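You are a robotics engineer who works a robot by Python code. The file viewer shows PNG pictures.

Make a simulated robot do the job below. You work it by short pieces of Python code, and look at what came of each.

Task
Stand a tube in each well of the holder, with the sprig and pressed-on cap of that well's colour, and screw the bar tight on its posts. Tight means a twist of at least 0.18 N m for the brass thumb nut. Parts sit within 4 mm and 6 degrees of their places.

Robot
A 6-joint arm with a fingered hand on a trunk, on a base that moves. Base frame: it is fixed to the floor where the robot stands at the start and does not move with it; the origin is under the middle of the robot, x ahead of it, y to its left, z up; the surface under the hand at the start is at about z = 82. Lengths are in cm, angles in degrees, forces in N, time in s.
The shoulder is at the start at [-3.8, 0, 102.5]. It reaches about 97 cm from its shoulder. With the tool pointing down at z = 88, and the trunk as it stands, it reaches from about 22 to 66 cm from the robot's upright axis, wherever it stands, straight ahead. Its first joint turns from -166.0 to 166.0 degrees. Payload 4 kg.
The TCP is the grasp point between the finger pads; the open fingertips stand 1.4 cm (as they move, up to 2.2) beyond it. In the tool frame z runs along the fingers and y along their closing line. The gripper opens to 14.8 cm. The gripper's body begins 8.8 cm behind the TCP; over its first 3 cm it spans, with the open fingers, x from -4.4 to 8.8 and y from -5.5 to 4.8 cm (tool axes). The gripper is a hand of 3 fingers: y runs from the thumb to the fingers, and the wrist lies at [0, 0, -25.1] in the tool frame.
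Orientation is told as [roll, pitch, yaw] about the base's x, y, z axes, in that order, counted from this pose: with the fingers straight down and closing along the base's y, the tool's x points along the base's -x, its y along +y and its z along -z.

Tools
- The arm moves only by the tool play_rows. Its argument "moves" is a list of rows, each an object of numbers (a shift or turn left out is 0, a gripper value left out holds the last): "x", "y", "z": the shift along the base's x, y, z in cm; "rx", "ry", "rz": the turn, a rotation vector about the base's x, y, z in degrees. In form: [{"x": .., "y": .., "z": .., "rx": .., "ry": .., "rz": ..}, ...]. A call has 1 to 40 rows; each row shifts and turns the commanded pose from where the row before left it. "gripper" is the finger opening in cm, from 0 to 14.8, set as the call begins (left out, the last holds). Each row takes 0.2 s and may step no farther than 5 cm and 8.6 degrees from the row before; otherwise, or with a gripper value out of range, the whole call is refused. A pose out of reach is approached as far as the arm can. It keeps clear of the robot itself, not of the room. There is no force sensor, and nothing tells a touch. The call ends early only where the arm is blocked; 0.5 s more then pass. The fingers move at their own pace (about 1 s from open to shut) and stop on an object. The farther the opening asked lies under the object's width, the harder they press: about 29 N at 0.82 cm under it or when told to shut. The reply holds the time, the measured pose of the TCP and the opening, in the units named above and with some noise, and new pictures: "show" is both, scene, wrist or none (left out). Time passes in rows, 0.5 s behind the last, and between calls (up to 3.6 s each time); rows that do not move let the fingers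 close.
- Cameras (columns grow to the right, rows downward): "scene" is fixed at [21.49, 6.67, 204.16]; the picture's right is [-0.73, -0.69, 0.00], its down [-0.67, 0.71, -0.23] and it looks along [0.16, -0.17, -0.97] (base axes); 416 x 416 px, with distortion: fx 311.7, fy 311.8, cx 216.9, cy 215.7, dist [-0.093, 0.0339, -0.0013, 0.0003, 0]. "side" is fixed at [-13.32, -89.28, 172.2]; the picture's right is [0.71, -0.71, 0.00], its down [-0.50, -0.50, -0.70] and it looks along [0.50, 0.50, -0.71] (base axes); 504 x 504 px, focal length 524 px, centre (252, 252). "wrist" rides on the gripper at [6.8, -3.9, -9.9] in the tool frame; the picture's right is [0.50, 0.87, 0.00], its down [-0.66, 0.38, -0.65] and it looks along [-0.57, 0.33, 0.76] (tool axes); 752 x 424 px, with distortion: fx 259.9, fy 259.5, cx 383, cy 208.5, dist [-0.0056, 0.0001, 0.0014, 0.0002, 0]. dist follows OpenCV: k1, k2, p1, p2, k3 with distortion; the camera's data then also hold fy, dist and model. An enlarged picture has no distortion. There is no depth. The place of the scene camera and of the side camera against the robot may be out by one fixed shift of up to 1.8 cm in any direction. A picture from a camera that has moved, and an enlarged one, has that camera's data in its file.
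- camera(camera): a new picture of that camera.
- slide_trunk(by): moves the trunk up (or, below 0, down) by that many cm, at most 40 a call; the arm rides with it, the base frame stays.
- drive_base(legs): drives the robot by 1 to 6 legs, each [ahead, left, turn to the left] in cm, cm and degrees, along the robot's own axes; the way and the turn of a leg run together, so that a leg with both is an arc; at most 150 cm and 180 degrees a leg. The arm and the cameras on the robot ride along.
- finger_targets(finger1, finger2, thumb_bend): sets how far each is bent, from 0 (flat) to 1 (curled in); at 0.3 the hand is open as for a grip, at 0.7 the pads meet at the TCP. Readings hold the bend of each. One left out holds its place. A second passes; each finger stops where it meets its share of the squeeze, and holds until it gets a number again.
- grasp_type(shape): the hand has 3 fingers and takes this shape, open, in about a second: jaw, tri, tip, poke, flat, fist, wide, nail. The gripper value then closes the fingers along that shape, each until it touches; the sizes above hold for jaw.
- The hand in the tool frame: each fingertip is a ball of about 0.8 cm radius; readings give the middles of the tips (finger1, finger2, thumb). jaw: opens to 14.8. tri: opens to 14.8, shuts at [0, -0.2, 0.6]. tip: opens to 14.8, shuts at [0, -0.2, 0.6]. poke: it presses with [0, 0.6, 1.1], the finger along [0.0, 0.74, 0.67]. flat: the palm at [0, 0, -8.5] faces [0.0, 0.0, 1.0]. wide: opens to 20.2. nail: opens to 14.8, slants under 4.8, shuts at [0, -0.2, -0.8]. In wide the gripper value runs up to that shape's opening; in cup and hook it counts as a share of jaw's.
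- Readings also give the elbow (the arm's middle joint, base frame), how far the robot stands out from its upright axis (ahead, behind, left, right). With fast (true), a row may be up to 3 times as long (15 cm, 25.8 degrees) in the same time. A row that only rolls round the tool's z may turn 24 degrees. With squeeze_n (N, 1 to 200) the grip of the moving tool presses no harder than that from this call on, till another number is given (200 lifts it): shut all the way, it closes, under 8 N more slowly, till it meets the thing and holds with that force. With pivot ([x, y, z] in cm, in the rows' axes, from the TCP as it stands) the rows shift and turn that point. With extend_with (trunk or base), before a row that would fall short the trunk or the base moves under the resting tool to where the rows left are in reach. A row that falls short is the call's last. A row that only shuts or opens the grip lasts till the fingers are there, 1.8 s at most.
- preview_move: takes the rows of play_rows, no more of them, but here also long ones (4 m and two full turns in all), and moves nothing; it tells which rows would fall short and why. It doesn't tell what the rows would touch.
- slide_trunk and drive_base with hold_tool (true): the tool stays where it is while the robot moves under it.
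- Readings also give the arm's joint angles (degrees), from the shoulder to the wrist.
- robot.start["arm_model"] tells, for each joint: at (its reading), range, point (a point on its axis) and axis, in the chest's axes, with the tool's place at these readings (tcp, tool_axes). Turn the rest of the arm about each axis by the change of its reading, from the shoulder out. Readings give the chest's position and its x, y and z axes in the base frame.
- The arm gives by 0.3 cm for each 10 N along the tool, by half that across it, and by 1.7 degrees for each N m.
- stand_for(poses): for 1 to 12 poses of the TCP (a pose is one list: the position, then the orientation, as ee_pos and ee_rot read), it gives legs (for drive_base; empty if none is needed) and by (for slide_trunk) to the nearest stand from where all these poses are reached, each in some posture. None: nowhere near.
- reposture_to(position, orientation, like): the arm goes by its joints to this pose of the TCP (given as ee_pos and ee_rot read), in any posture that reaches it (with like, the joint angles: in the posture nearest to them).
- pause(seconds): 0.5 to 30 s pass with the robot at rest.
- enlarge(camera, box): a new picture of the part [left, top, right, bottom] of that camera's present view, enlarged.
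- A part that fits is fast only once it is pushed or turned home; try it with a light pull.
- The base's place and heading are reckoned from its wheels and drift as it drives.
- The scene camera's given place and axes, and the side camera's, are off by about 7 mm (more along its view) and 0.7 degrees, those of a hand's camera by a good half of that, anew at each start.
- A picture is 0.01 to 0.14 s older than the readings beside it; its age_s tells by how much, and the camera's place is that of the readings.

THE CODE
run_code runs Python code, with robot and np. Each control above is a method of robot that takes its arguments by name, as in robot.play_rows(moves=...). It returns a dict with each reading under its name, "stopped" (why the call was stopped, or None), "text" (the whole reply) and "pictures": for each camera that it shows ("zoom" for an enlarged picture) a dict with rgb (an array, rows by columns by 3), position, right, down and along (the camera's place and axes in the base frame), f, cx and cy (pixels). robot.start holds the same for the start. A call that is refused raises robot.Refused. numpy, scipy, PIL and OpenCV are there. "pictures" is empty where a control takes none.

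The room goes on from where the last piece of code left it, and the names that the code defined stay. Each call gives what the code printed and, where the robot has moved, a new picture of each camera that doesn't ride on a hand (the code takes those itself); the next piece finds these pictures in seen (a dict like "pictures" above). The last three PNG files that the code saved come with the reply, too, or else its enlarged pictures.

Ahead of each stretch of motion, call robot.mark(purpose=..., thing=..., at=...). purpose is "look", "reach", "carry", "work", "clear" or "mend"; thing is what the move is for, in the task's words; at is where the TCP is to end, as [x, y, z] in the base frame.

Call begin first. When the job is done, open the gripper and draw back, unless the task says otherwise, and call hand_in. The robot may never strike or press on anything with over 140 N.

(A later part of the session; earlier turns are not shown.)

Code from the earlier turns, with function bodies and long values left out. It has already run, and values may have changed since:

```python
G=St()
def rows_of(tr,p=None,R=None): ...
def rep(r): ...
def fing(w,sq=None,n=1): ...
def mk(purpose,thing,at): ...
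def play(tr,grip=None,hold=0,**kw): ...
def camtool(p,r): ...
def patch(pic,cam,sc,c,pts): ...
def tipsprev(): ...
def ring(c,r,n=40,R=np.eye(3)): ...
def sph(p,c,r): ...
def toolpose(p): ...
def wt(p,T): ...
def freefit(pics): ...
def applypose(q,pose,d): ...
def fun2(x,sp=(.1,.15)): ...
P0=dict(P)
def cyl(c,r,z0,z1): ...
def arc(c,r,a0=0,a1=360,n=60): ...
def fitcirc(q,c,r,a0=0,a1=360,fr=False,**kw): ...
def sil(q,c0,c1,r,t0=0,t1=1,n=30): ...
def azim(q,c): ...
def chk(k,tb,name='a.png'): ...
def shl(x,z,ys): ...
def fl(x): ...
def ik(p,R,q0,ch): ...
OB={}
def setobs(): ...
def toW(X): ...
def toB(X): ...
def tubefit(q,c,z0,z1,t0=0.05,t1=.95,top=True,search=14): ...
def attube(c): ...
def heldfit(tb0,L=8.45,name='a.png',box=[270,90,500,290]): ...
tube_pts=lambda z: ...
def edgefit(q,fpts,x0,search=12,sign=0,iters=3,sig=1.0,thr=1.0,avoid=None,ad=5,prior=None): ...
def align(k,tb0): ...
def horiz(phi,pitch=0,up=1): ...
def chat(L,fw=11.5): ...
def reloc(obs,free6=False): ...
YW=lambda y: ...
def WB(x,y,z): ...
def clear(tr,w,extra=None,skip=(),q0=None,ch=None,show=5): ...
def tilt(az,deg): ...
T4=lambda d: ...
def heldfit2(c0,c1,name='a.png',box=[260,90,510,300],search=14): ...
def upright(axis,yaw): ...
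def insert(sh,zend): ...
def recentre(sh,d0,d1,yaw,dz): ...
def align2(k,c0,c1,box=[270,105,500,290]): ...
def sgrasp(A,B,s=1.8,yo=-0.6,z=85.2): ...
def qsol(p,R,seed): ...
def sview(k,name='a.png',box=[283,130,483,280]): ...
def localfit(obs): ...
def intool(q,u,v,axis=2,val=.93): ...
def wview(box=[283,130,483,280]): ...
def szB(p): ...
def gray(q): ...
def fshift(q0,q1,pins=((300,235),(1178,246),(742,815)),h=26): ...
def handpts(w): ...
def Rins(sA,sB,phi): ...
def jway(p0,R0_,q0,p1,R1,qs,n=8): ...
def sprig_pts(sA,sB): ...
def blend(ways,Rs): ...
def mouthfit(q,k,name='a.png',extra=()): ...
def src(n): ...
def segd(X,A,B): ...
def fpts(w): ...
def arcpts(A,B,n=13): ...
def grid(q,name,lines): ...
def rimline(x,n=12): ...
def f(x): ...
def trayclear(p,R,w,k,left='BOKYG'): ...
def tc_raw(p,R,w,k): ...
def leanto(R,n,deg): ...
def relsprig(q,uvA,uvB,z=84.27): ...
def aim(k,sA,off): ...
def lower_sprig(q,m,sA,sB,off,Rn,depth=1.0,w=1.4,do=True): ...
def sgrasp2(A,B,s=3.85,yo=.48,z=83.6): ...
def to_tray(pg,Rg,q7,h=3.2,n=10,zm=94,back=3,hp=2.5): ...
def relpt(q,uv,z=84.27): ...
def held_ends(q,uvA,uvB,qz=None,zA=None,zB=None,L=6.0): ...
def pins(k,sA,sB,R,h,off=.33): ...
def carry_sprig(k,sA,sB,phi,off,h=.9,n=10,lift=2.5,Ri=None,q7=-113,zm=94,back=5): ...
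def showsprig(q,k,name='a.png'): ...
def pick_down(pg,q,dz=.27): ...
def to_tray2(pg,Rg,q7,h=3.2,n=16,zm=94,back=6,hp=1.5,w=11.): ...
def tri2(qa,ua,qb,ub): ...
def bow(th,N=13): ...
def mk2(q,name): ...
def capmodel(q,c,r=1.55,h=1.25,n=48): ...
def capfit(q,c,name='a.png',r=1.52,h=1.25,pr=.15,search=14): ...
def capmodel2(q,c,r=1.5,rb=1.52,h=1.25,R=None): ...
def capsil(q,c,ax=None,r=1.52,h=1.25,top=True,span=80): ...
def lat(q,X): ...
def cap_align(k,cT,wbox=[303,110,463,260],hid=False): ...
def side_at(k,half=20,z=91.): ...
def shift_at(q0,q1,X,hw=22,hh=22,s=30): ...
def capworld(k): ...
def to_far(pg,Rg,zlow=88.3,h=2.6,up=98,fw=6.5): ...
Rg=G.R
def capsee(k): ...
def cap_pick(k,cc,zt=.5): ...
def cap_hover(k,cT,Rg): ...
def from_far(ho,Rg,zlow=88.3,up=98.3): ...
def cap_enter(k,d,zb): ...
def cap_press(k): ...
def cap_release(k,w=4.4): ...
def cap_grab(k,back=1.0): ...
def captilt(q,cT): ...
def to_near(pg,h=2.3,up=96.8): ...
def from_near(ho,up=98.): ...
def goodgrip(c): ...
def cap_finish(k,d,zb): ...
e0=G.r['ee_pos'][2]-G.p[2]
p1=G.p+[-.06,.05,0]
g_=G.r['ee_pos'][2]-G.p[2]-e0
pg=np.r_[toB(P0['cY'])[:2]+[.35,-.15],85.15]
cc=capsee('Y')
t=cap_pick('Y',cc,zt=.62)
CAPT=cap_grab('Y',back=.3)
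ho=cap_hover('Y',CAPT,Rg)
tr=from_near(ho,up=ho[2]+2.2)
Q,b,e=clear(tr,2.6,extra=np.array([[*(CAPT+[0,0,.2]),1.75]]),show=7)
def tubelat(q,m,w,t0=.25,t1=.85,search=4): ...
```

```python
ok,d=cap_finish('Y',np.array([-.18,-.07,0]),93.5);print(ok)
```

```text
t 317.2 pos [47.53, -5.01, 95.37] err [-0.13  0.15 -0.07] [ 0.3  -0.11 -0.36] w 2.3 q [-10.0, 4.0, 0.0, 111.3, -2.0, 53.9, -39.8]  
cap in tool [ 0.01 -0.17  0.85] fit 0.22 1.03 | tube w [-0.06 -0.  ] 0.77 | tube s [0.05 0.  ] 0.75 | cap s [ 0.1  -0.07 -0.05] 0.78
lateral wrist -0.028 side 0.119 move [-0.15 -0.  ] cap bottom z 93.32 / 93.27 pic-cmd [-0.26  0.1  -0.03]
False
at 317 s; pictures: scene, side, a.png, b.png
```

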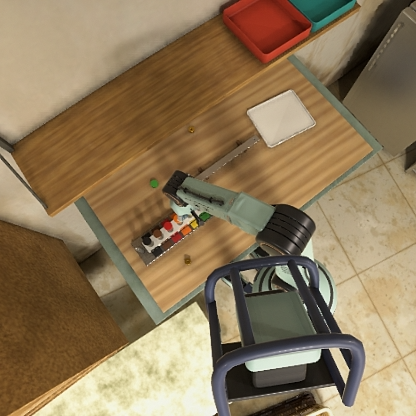

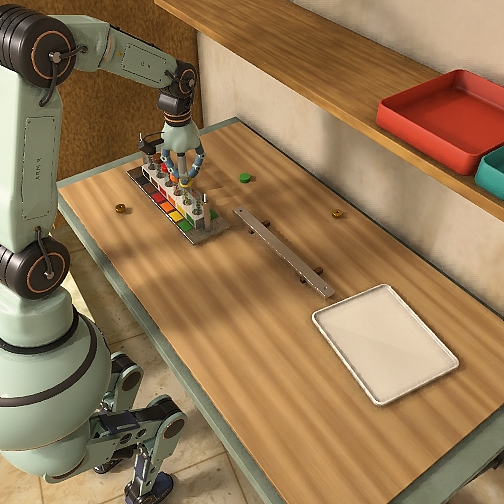

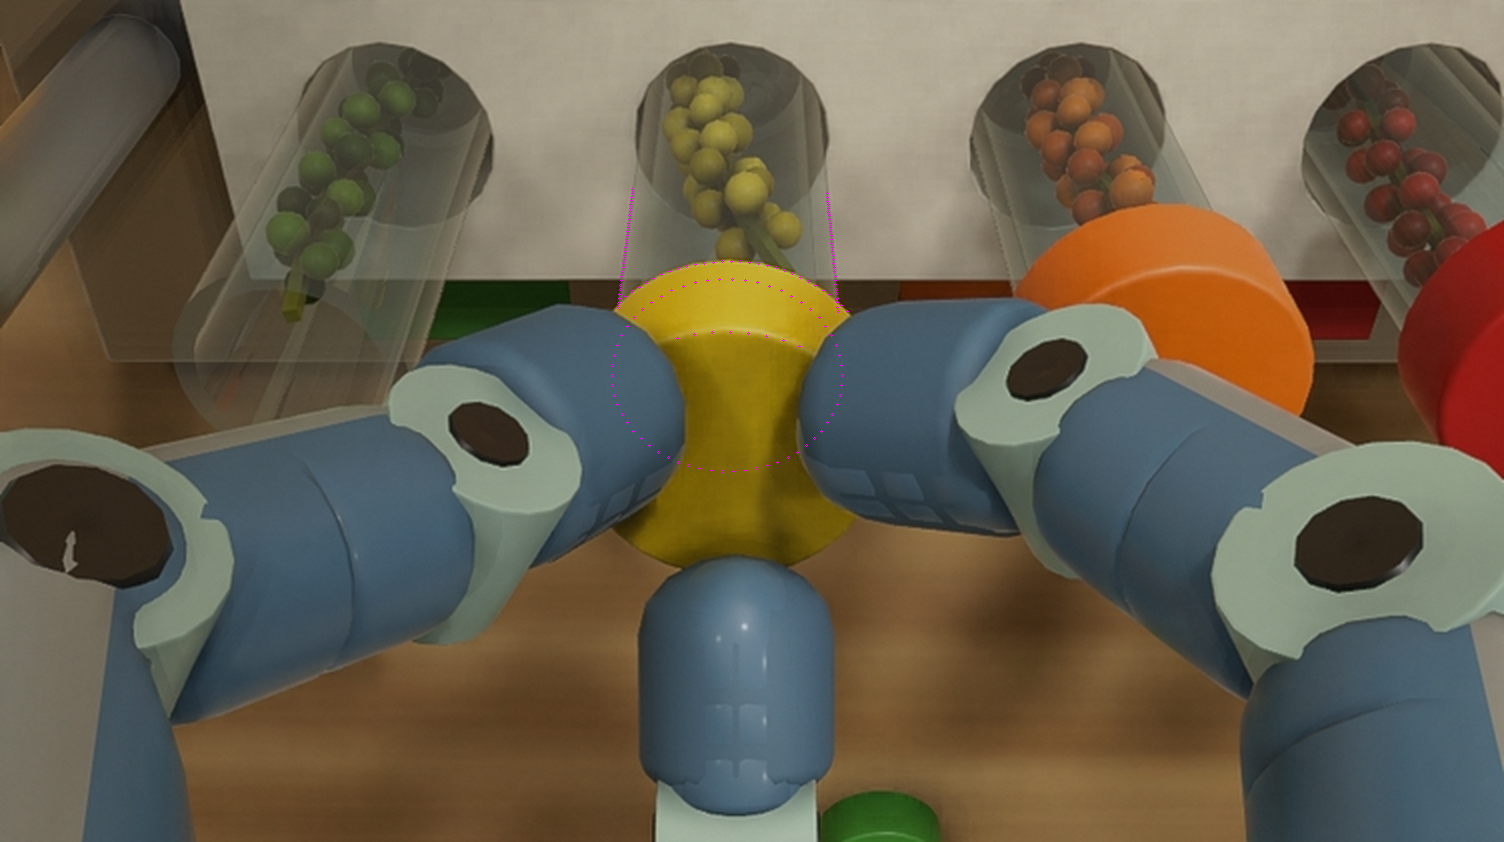

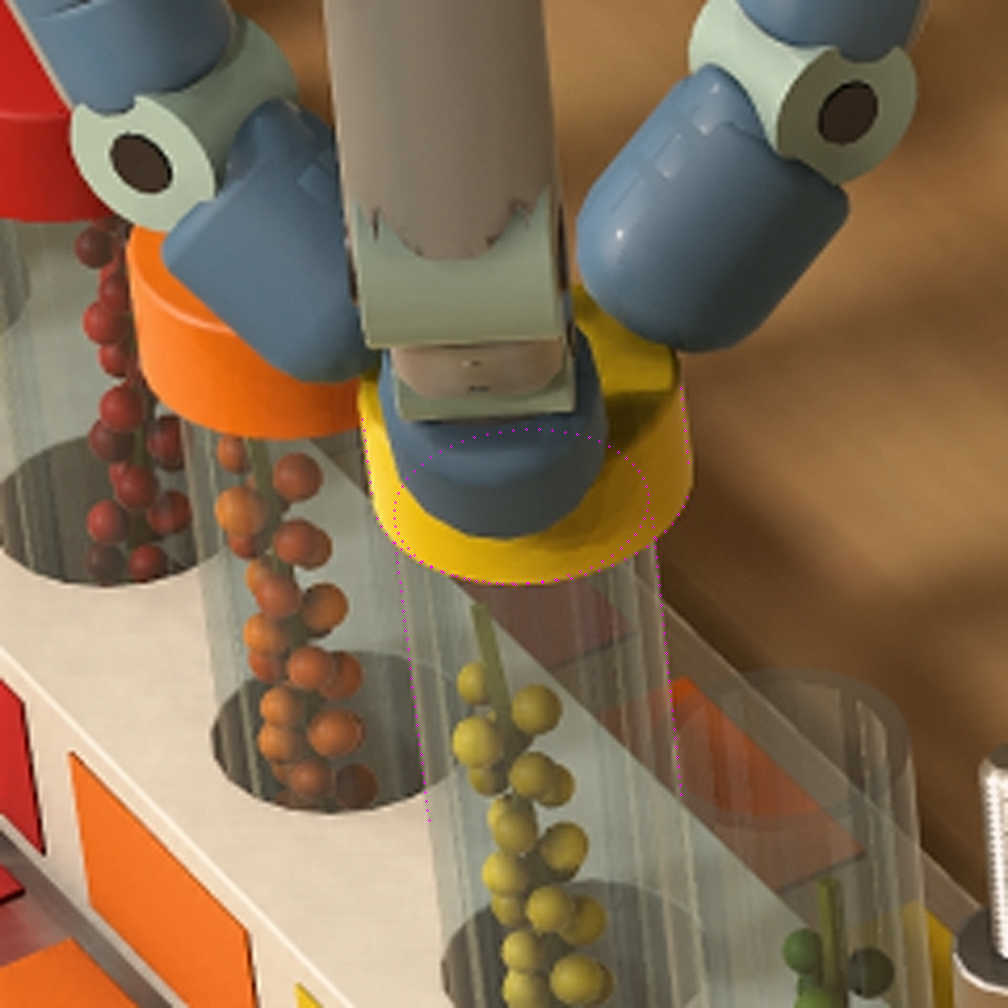

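```python
mk('work','yellow cap',G.p-[0,0,1.2])
e0=G.r['ee_pos'][2]-G.p[2];p1=G.p+[-.1,.0,0]
play([(p1-[0,0,z_],G.R) for z_ in(.1,.25,.4,.55,.7)]);g_=G.r['ee_pos'][2]-G.p[2]-e0;print('give',round(g_,2))
d,q,qs=cap_align('Y',CAPT)
if g_<.2: a_,b_=cap_press('Y')
```

```text
t 318.3 pos [47.41, -5.02, 95.31] err [-0.15  0.14  0.57] [ 0.22 -0.05 -0.36] w 2.34 q [-9.9, 3.9, 0.0, 111.7, -2.0, 53.6, -39.8]  
give 0.64
cap in tool [-0.08 -0.09  1.02] fit 0.2 0.87 | tube w [-0.08  0.  ] 0.5 | tube s [ 0.08 -0.  ] 0.78 | cap s [ 0.03 -0.02 -0.06] 0.76
lateral wrist -0.039 side 0.039 move [-0.07 -0.03] cap bottom z 93.09 / 93.03 pic-cmd [-0.31  0.09  0.62]
at 318 s; pictures: scene, side, a.png, b.png
```

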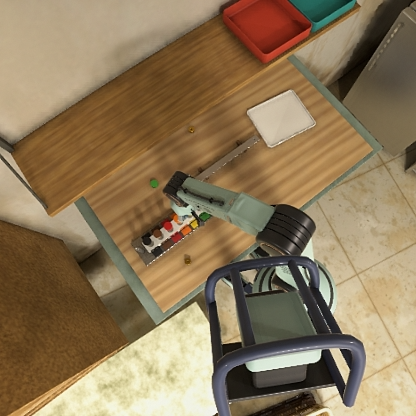

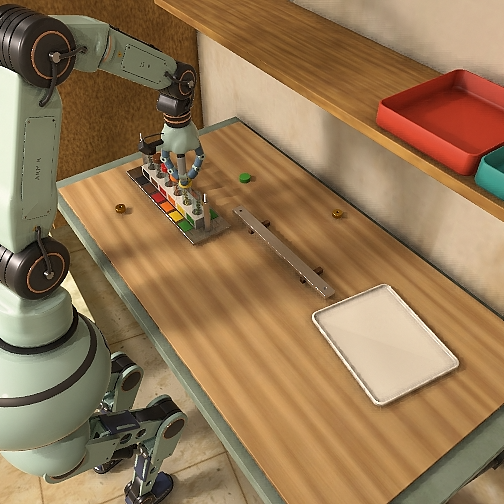

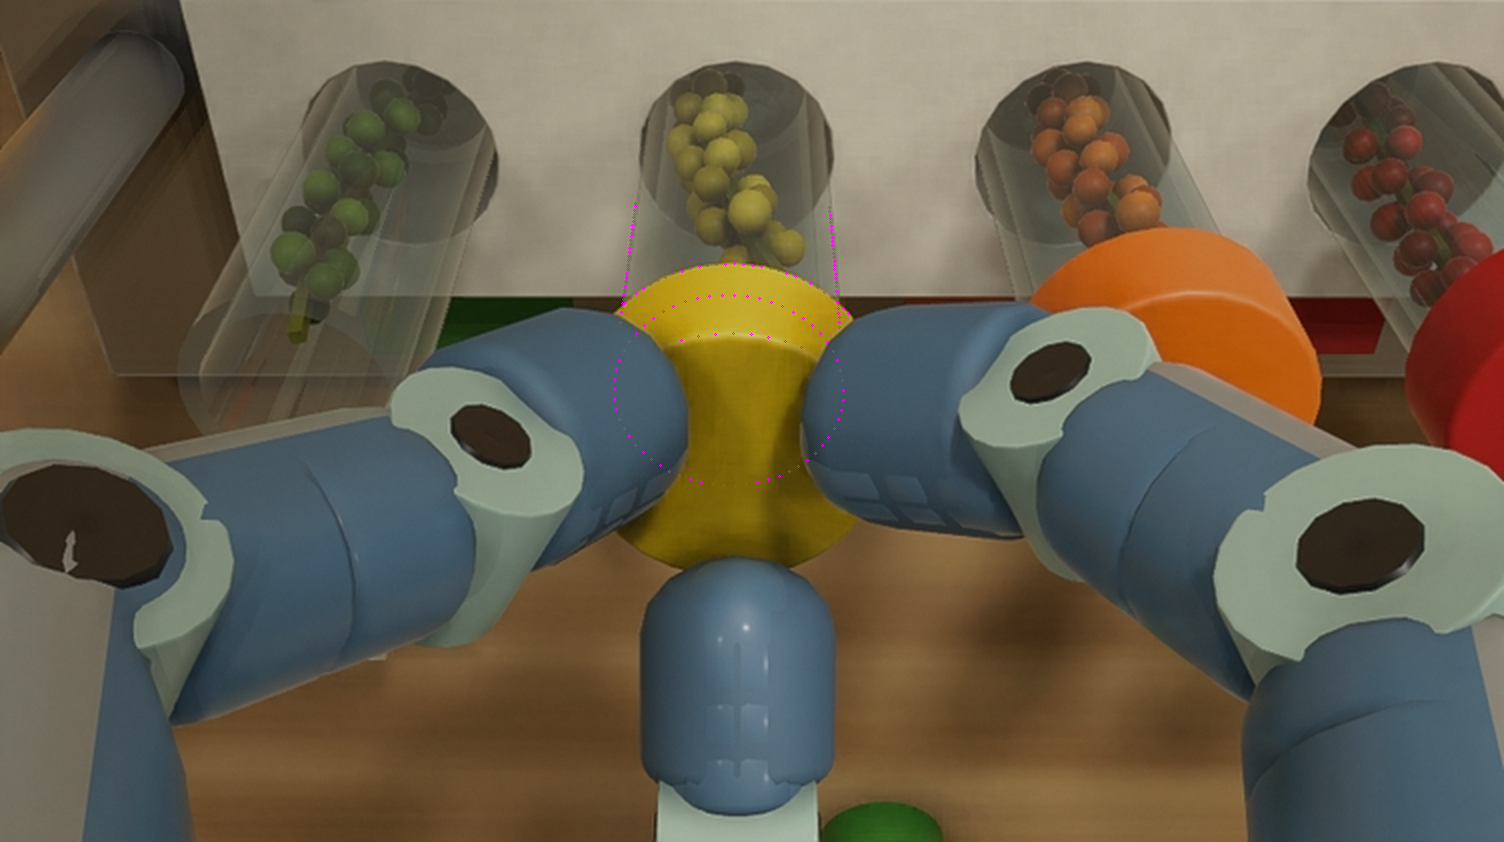

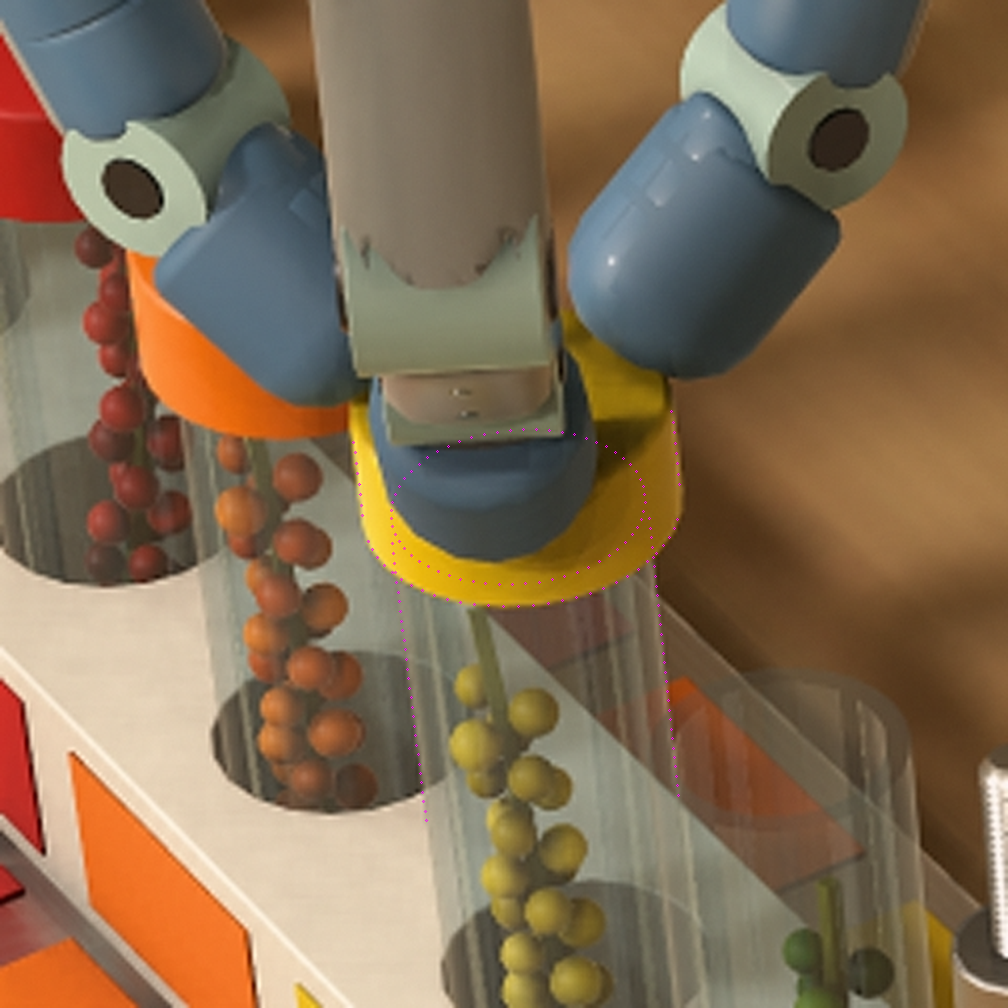

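```python
mk('mend','yellow cap',G.p+[-.13,-.04,0])
p1=G.p+[-.13,-.04,0]
play([(G.p+[0,0,.5],G.R),(G.p+[-.06,-.02,.85],G.R),(p1+[0,0,.85],G.R),(p1+[0,0,.65],G.R),(p1+[0,0,.5],G.R),(p1+[0,0,.35],G.R),(p1+[0,0,.15],G.R)])
g_=G.r['ee_pos'][2]-G.p[2];print('z err',round(g_,2))
d,q,qs=cap_align('Y',CAPT)
```

```text
t 319.9 pos [47.03, -4.95, 95.21] err [-0.4   0.25  0.32] [ 0.17 -0.27 -0.36] w 2.32 q [-10.1, 3.5, 0.0, 112.5, -2.1, 53.1, -39.6]  
z err 0.32
cap in tool [-0.08 -0.13  1.04] fit 0.25 1.08 | tube w [-0.08 -0.  ] 0.63 | tube s [0.07 0.  ] 0.73 | cap s [-0.04  0.03  0.17] 0.76
lateral wrist 0.119 side -0.175 move [0.27 0.08] cap bottom z 92.82 / 93.00 pic-cmd [-0.39  0.04  0.22]
at 320 s; pictures: scene, side, a.png, b.png
```

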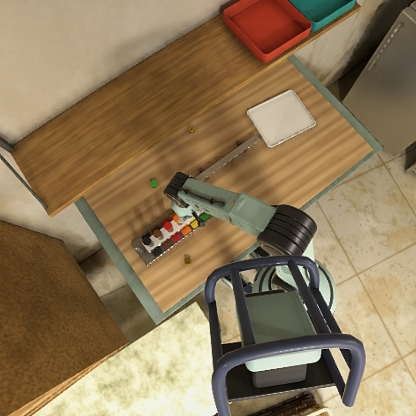

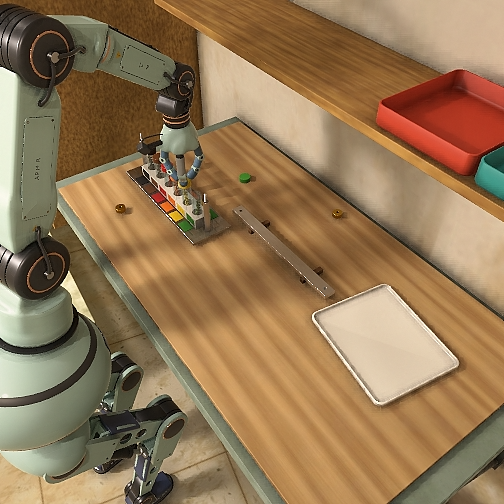

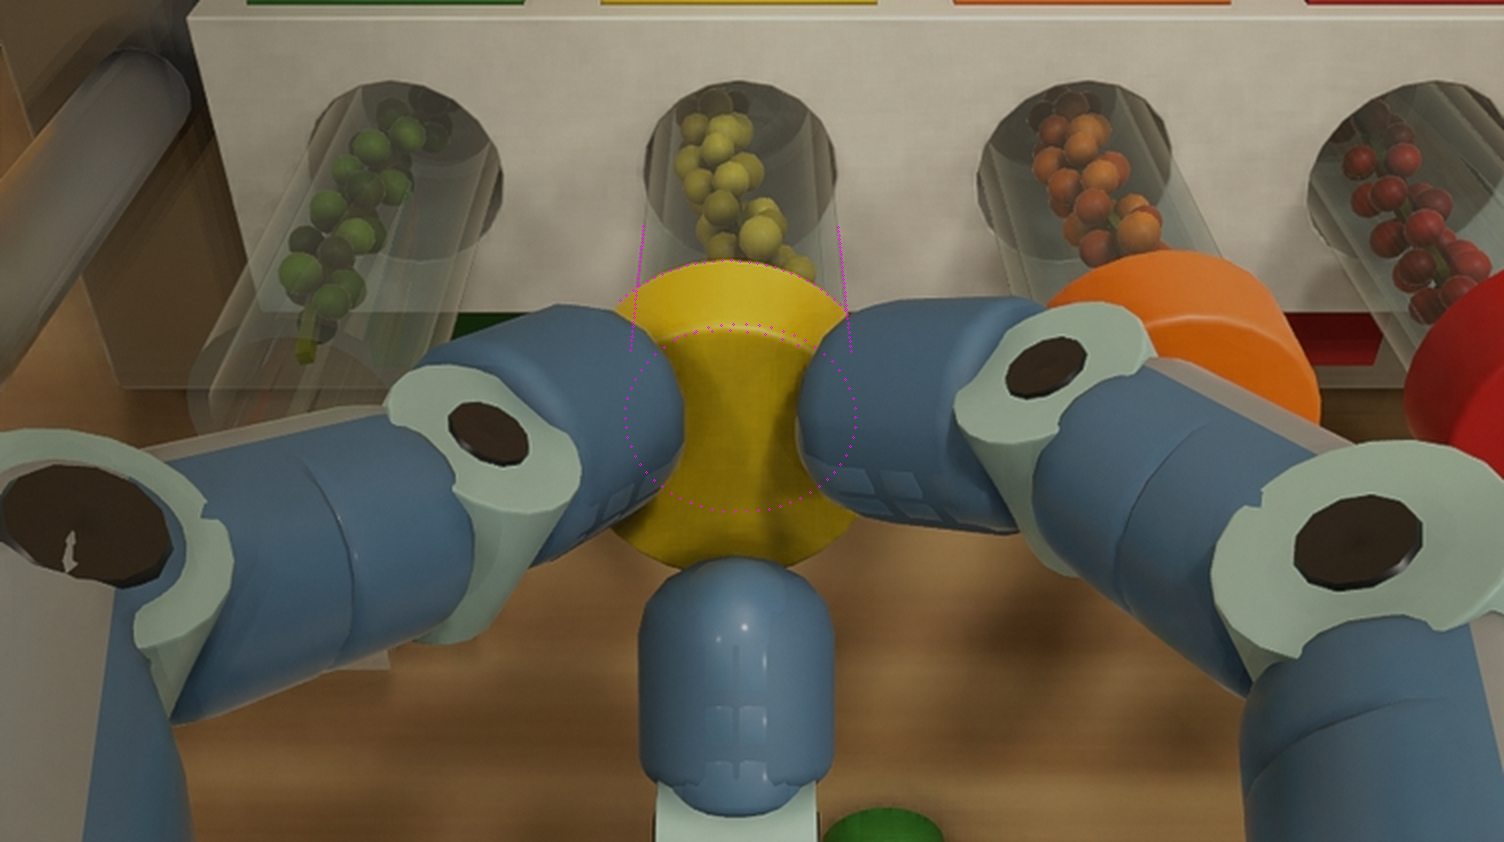

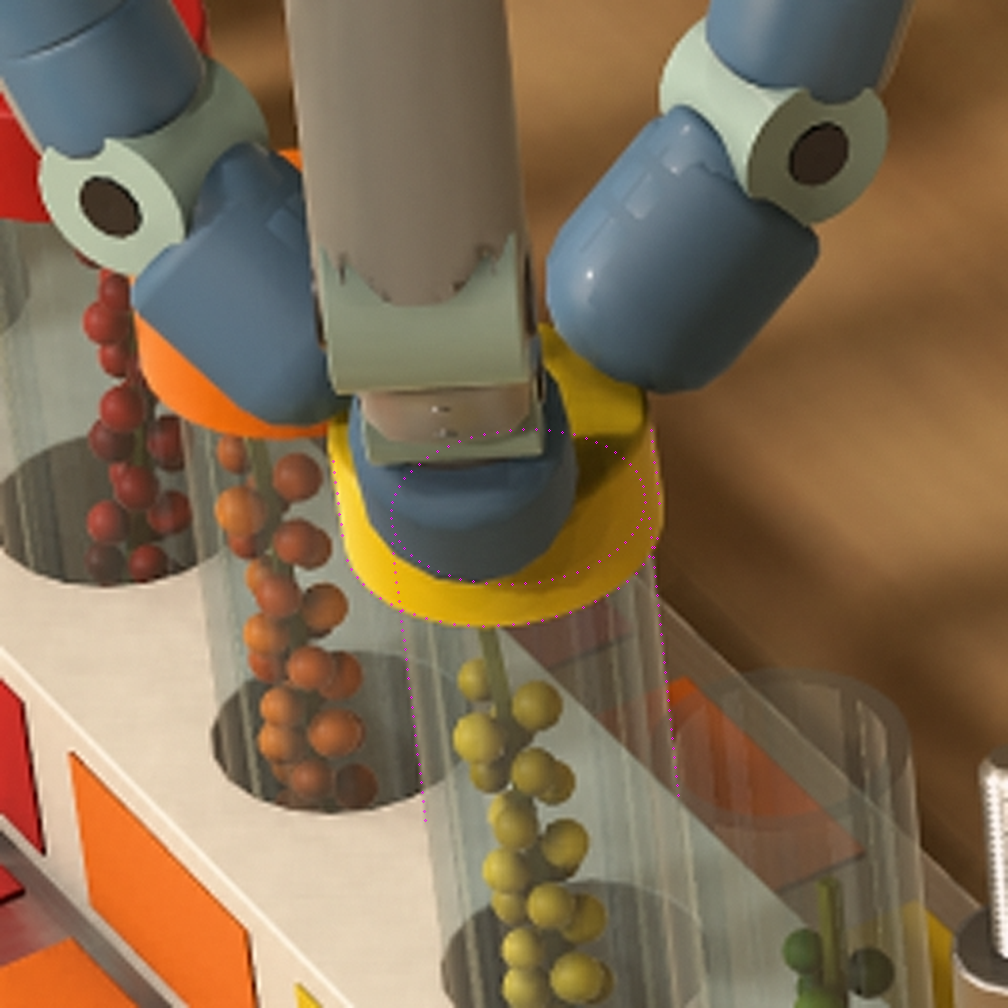

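```python
u=d/np.linalg.norm(d)
play([(G.p+u*s_+[0,0,z_],G.R) for s_,z_ in((.09,.04),(.18,.04),(.27,.0),(.33,-.08))])
g_=G.r['ee_pos'][2]-G.p[2];print('z err',round(g_,2))
d,q,qs=cap_align('Y',CAPT)
```

```text
t 321.0 pos [47.46, -5.2, 95.2] err [-0.29 -0.09  0.39] [ 0.39 -0.31 -0.26] w 2.32 q [-9.8, 4.0, 0.0, 111.8, -1.9, 53.3, -40.0]  
z err 0.39
cap in tool [-0.16 -0.1   1.26] fit 0.18 0.97 | tube w [ 0.16 -0.  ] 0.82 | tube s [-0.2   0.18] 0.77 | cap s [ 0.02 -0.01  0.14] 0.76
lateral wrist 0.108 side -0.154 move [0.24 0.07] cap bottom z 92.70 / 92.84 pic-cmd [-0.39  0.16  0.39]
at 321 s; pictures: scene, side, a.png, b.png
```

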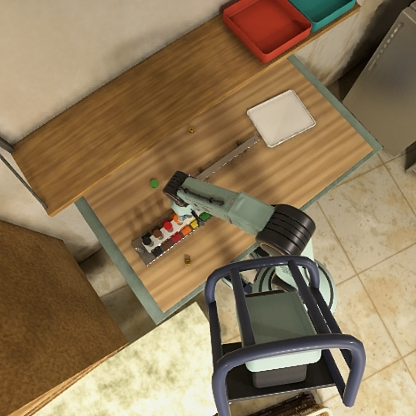

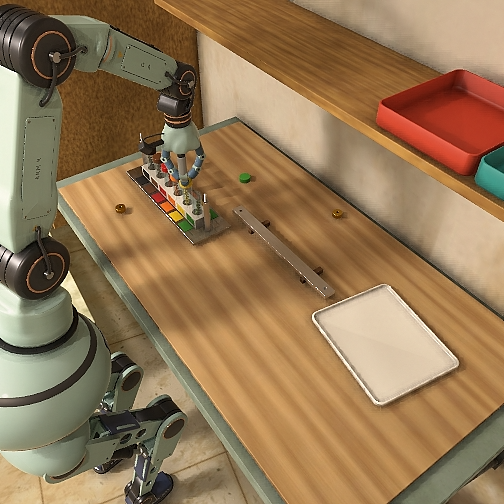

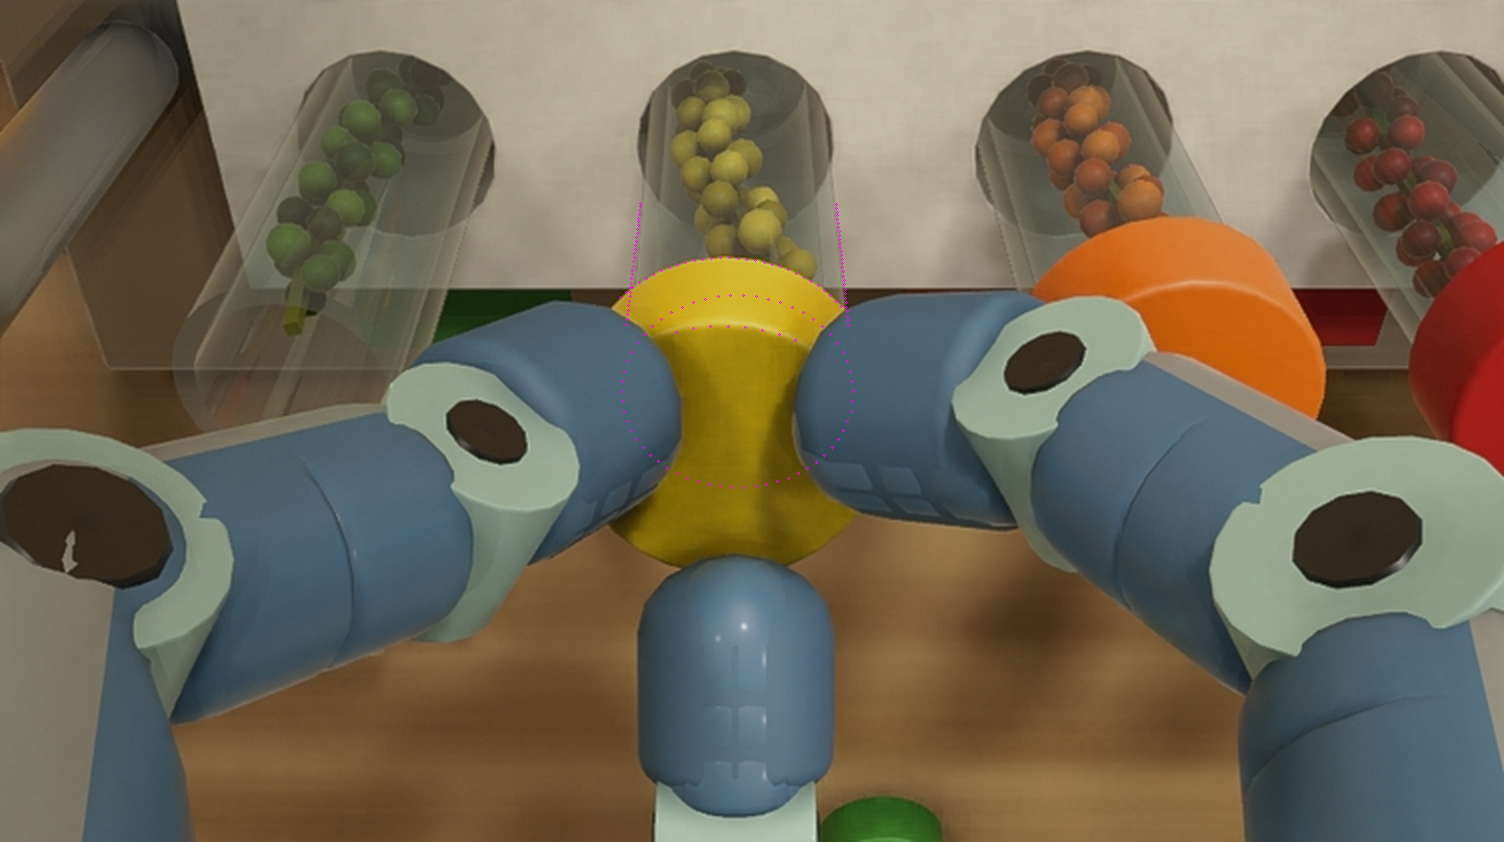

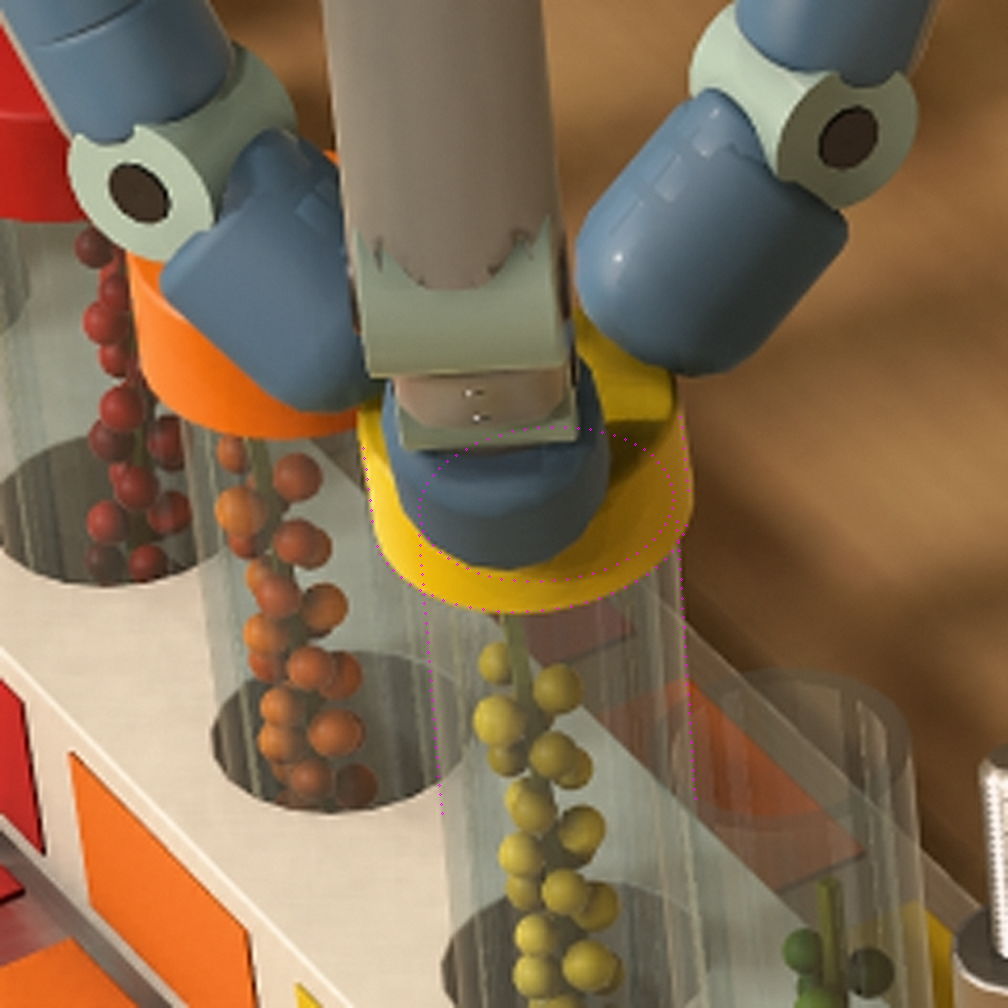

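```python
play([(G.p+[0,0,.35],G.R),(G.p+[0,0,.62],G.R)])
d,q,qs=cap_align('Y',CAPT)
```

```text
t 321.6 pos [47.4, -5.08, 95.52] err [-0.35  0.03  0.09] [ 0.3  -0.11 -0.36] w 2.31 q [-9.8, 3.9, 0.0, 111.5, -1.9, 53.8, -40.0]  
cap in tool [-0.06 -0.15  1.05] fit 0.24 1.08 | tube w [-0.03 -0.  ] 0.53 | tube s [-0.06  0.07] 0.65 | cap s [ 0.1  -0.07 -0.03] 0.7
lateral wrist 0.082 side 0.042 move [0.01 0.08] cap bottom z 93.07 / 93.05 pic-cmd [-0.41  0.   -0.06]
at 322 s; pictures: scene, side, a.png, b.png
```

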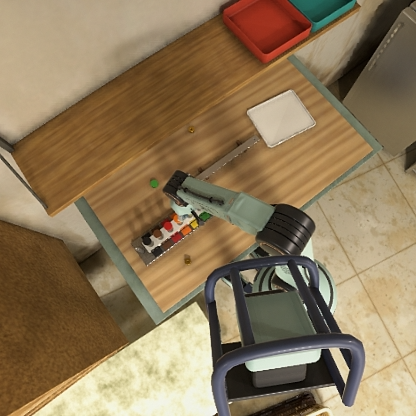

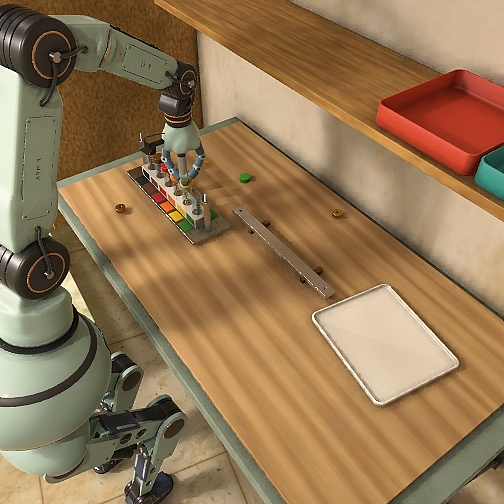

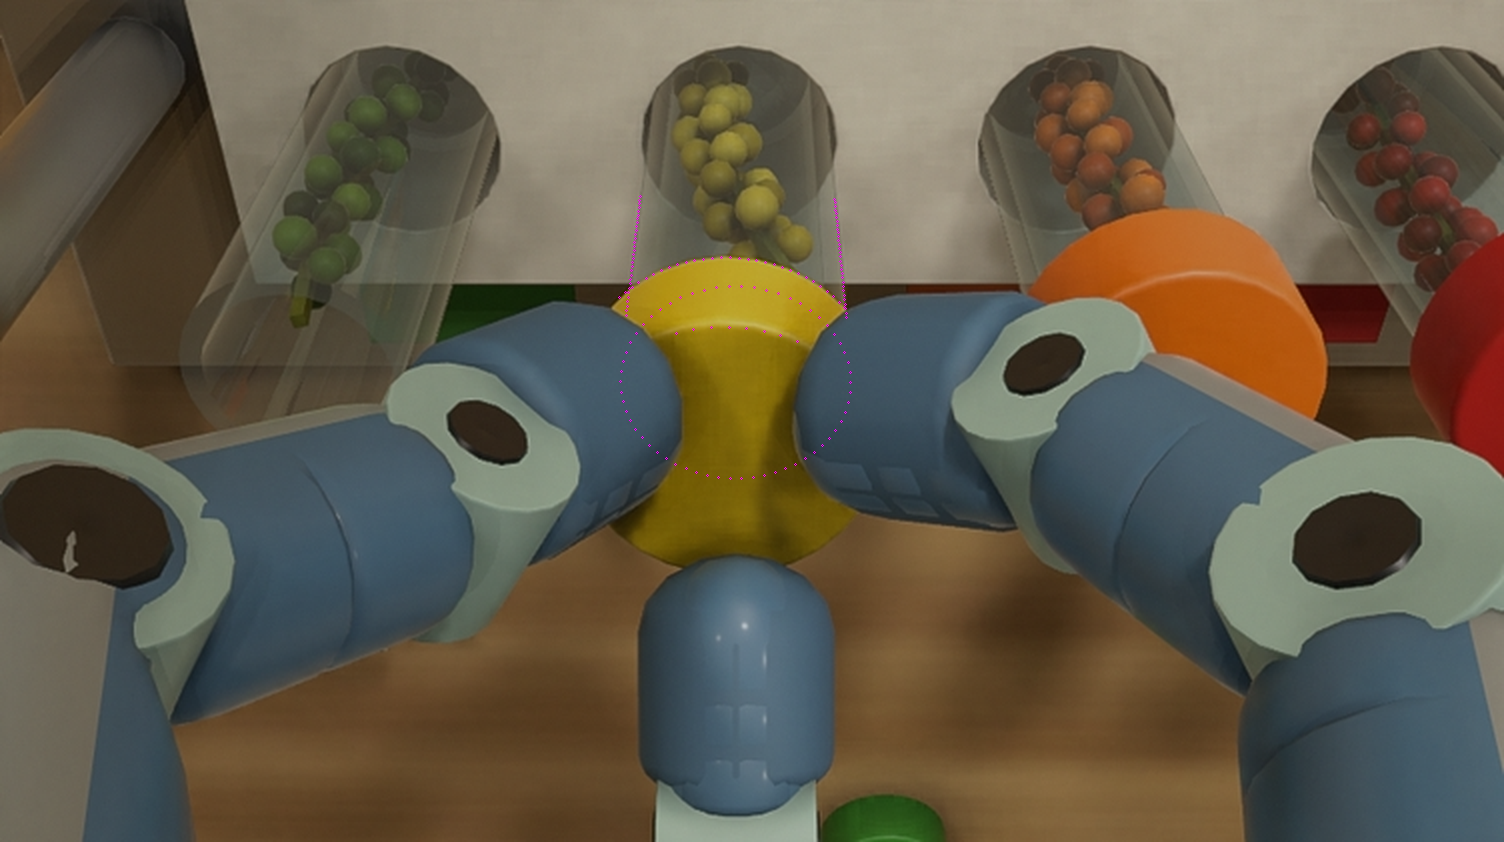

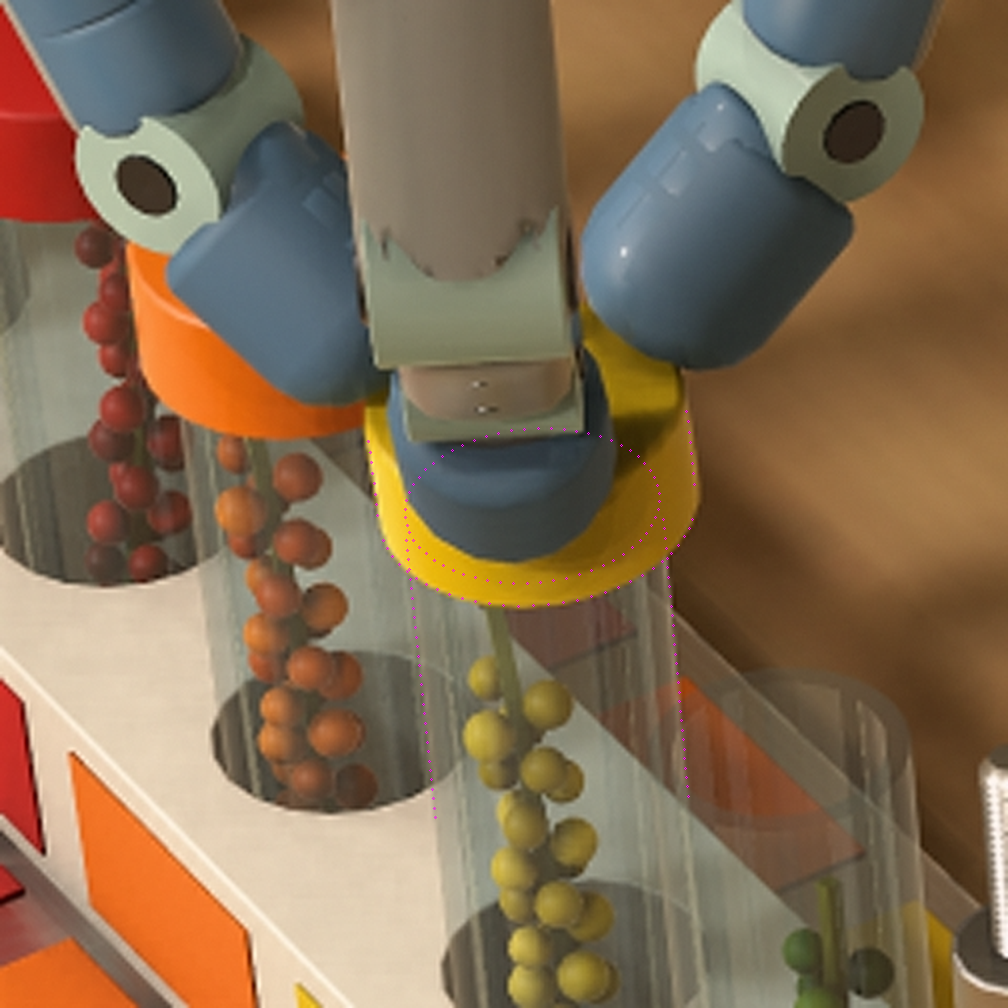

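```python
mk('work','yellow cap',G.p-[0,0,1.])
e0=G.r['ee_pos'][2]-G.p[2];p1=G.p+[-.02,.03,0]
play([(p1-[0,0,z_],G.R) for z_ in(.15,.32,.5)]);g_=G.r['ee_pos'][2]-G.p[2]-e0;print('give',round(g_,2))
d,q,qs=cap_align('Y',CAPT)
if g_<.18: a_,b_=cap_press('Y')
```

```text
t 322.3 pos [47.35, -5.05, 95.47] err [-0.38  0.03  0.54] [ 0.22 -0.05 -0.36] w 2.34 q [-9.9, 4.0, 0.0, 111.6, -2.0, 53.7, -39.9]  
give 0.45
cap in tool [-0.06 -0.14  1.01] fit 0.25 1.03 | tube w [-0.17 -0.  ] 0.55 | tube s [ 0.11 -0.02] 0.72 | cap s [ 0.09 -0.06  0.  ] 0.76
lateral wrist -0.093 side 0.158 move [-0.23 -0.05] cap bottom z 93.06 / 93.07 pic-cmd [-0.44  0.    0.39]
at 322 s; pictures: scene, side, a.png, b.png
```

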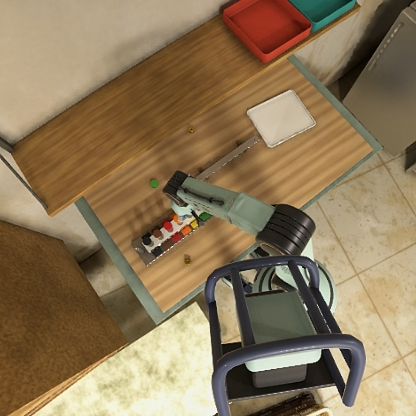

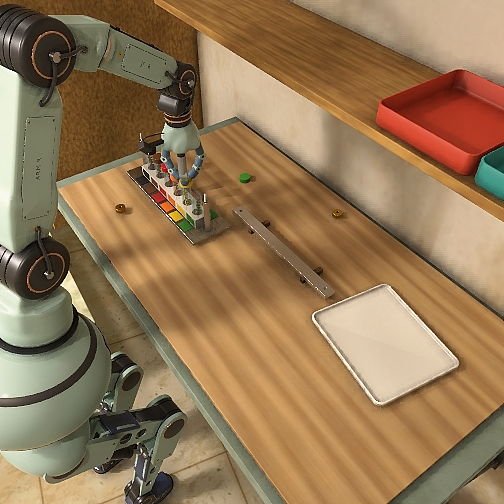

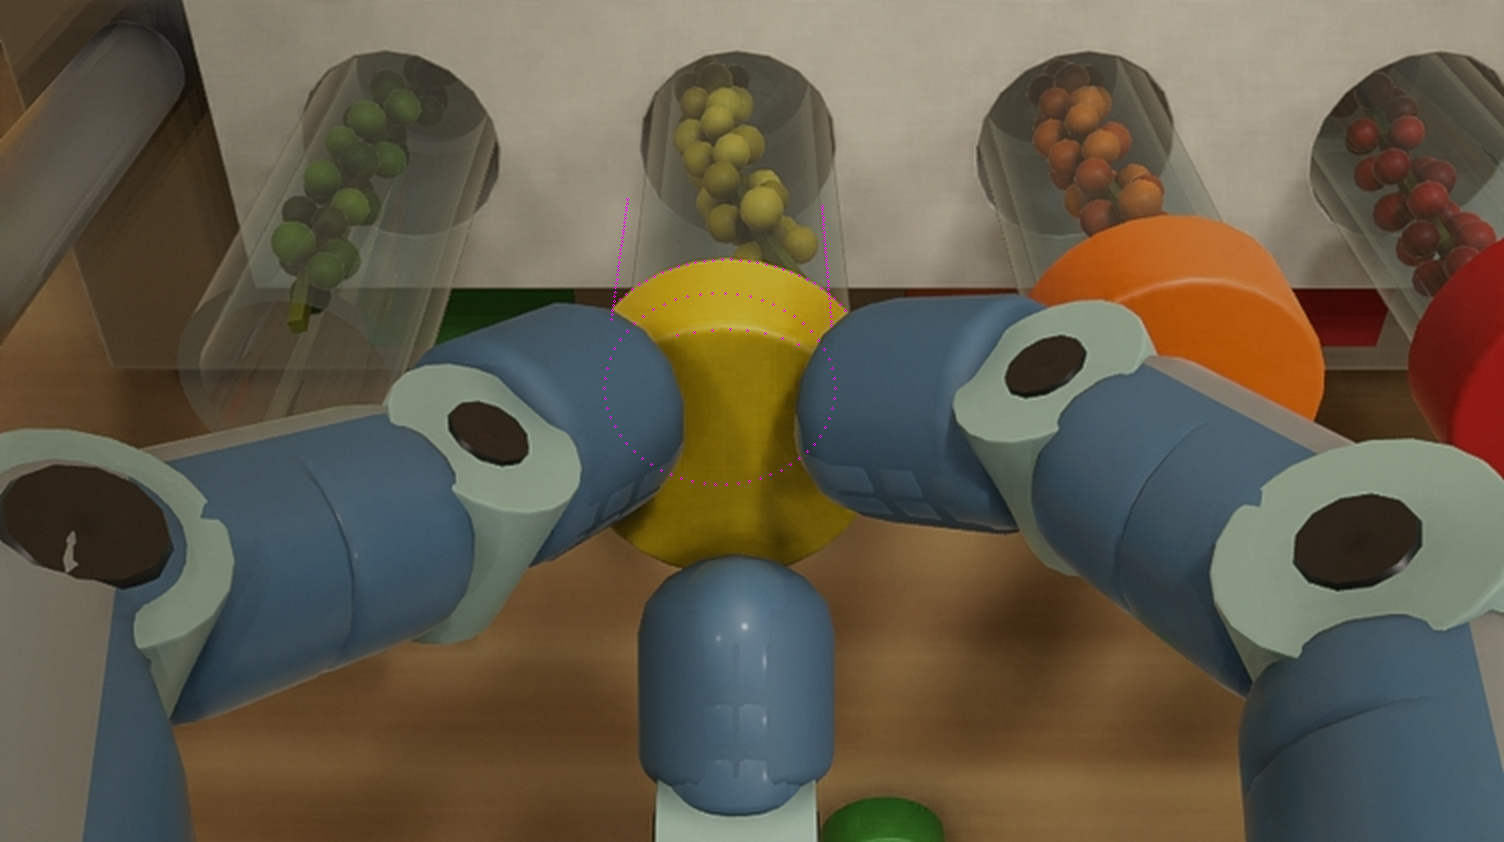

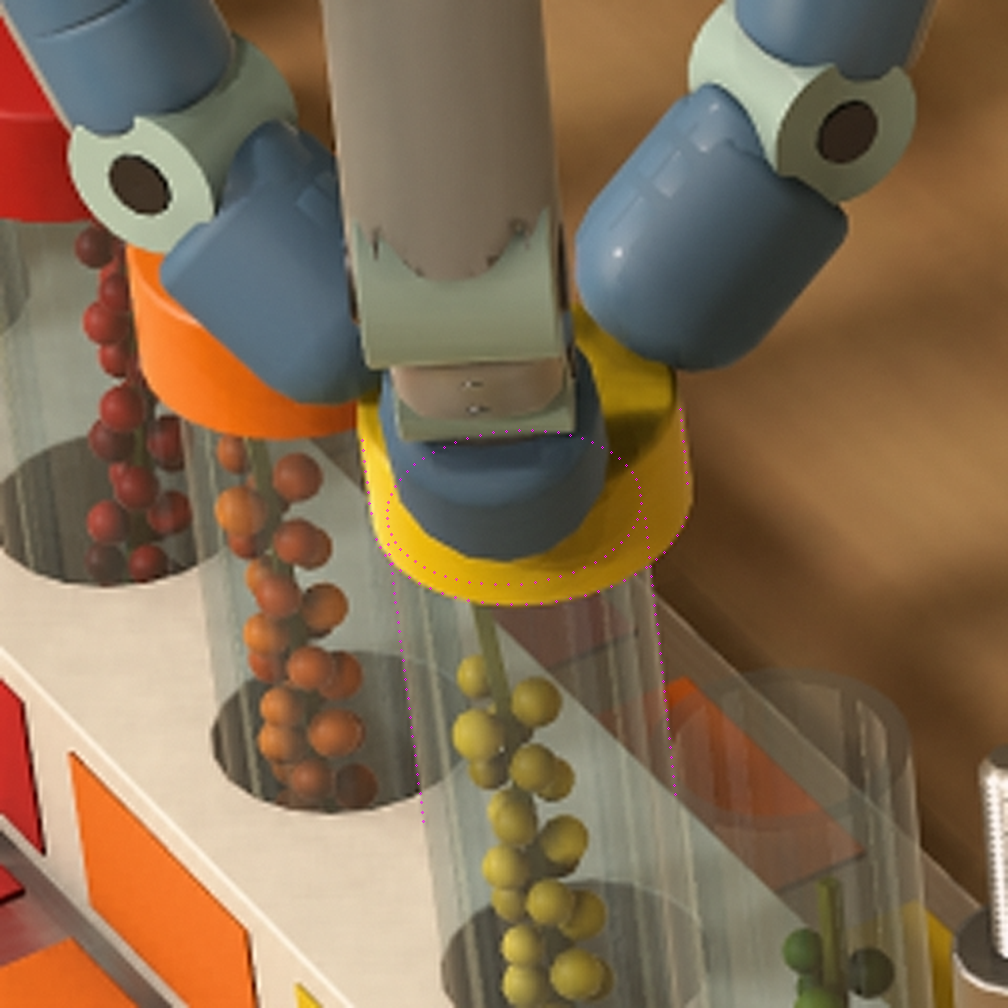

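```python
def hook_on(cT,e,zc,off,push=.14,ang=10,lift=True):
    "e: push direction; off: where the tube is now, seen from the cap; zc: commanded z at which the skirt meets the rim"
    R0=G.R.copy();cb=cT+[0,0,1.25];c0=G.p+R0@cb;cz=zc+(R0@cb)[2];T=np.r_[(c0+off)[:2],cz]
    def pose(s,z,a): R=leanto(R0,e,a)if a else R0;return (T+e*s+[0,0,z]-R@cb,R)
    s1=.1+push
    tr=[pose(-.16,.18,ang*.3),pose(-.18,.34,ang*.7)] if lift else [pose(-.16,.5,ang*.35),pose(-.18,.4,ang*.7)]
    tr+=[pose(-.2,.25,ang),pose(-.2,.02,ang),pose(0,-.02,ang),pose(s1,-.02,ang),pose(s1,-.1,ang*.66),pose(s1,-.19,ang*.33),pose(s1*.7,-.32,0),pose(0,-.5,0)]
    return tr
off=np.array([-.11,.12,0]);e=off/np.linalg.norm(off)
tr=hook_on(np.array([-.06,-.14,1.03]),e,95.33,off)
Q,b,_=clear(tr,2.4,skip=('tY',),show=4);print(np.array([list(r.values()) for r in rows_of(tr)]).round(2))
mk('mend','yellow cap',tr[-1][0]);play(tr)
g_=G.r['ee_pos'][2]-G.p[2];print('z err',round(g_,2))
d,q,qs=cap_align('Y',CAPT)
```

```text
10 rows; ikerr 0.00 far 49.6 qmin [-10.   4. 106.  -2.  53. -51.] qmax [ -5.   8. 112.   8.  62. -39.] dq 4.4 [('tO', (0.51, 9)), ('tG', (1.16, 9)), ('tR', (3.64, 9)), ('studR', (3.65, 3))]
[[ 0.08 -0.09  0.58  2.21  2.03  0.  ]
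 [ 0.12 -0.13  0.15  2.95  2.7   0.  ]
 [ 0.09 -0.1  -0.1   2.21  2.03 -0.  ]
 [ 0.    0.   -0.23  0.    0.    0.  ]
 [-0.14  0.15 -0.04  0.    0.    0.  ]
 [-0.16  0.18  0.    0.    0.    0.  ]
 [-0.09  0.1  -0.07 -2.51 -2.3  -0.  ]
 [-0.09  0.1  -0.08 -2.43 -2.23 -0.  ]
 [-0.04  0.04 -0.13 -2.43 -2.23  0.  ]
 [ 0.11 -0.12 -0.18  0.    0.    0.  ]]
t 324.6 pos [47.42, -4.9, 94.84] err [-0.2   0.06  0.01] [ 0.41  0.19 -0.36] w 2.33 q [-10.2, 4.4, 0.0, 112.1, -2.0, 52.9, -39.4]  
z err 0.01
cap in tool [-0.06 -0.14  1.01] fit 0.27 1.03 | tube w [0.1 0. ] 0.42 | tube s [ 0.11 -0.  ] 0.72 | cap s [ 0.04 -0.03  0.04] 0.76
lateral wrist -0.070 side -0.103 move [ 0.07 -0.09] cap bottom z 92.44 / 92.49 pic-cmd [-0.37  0.15 -0.12]
at 325 s; pictures: scene, side, a.png, b.png
```

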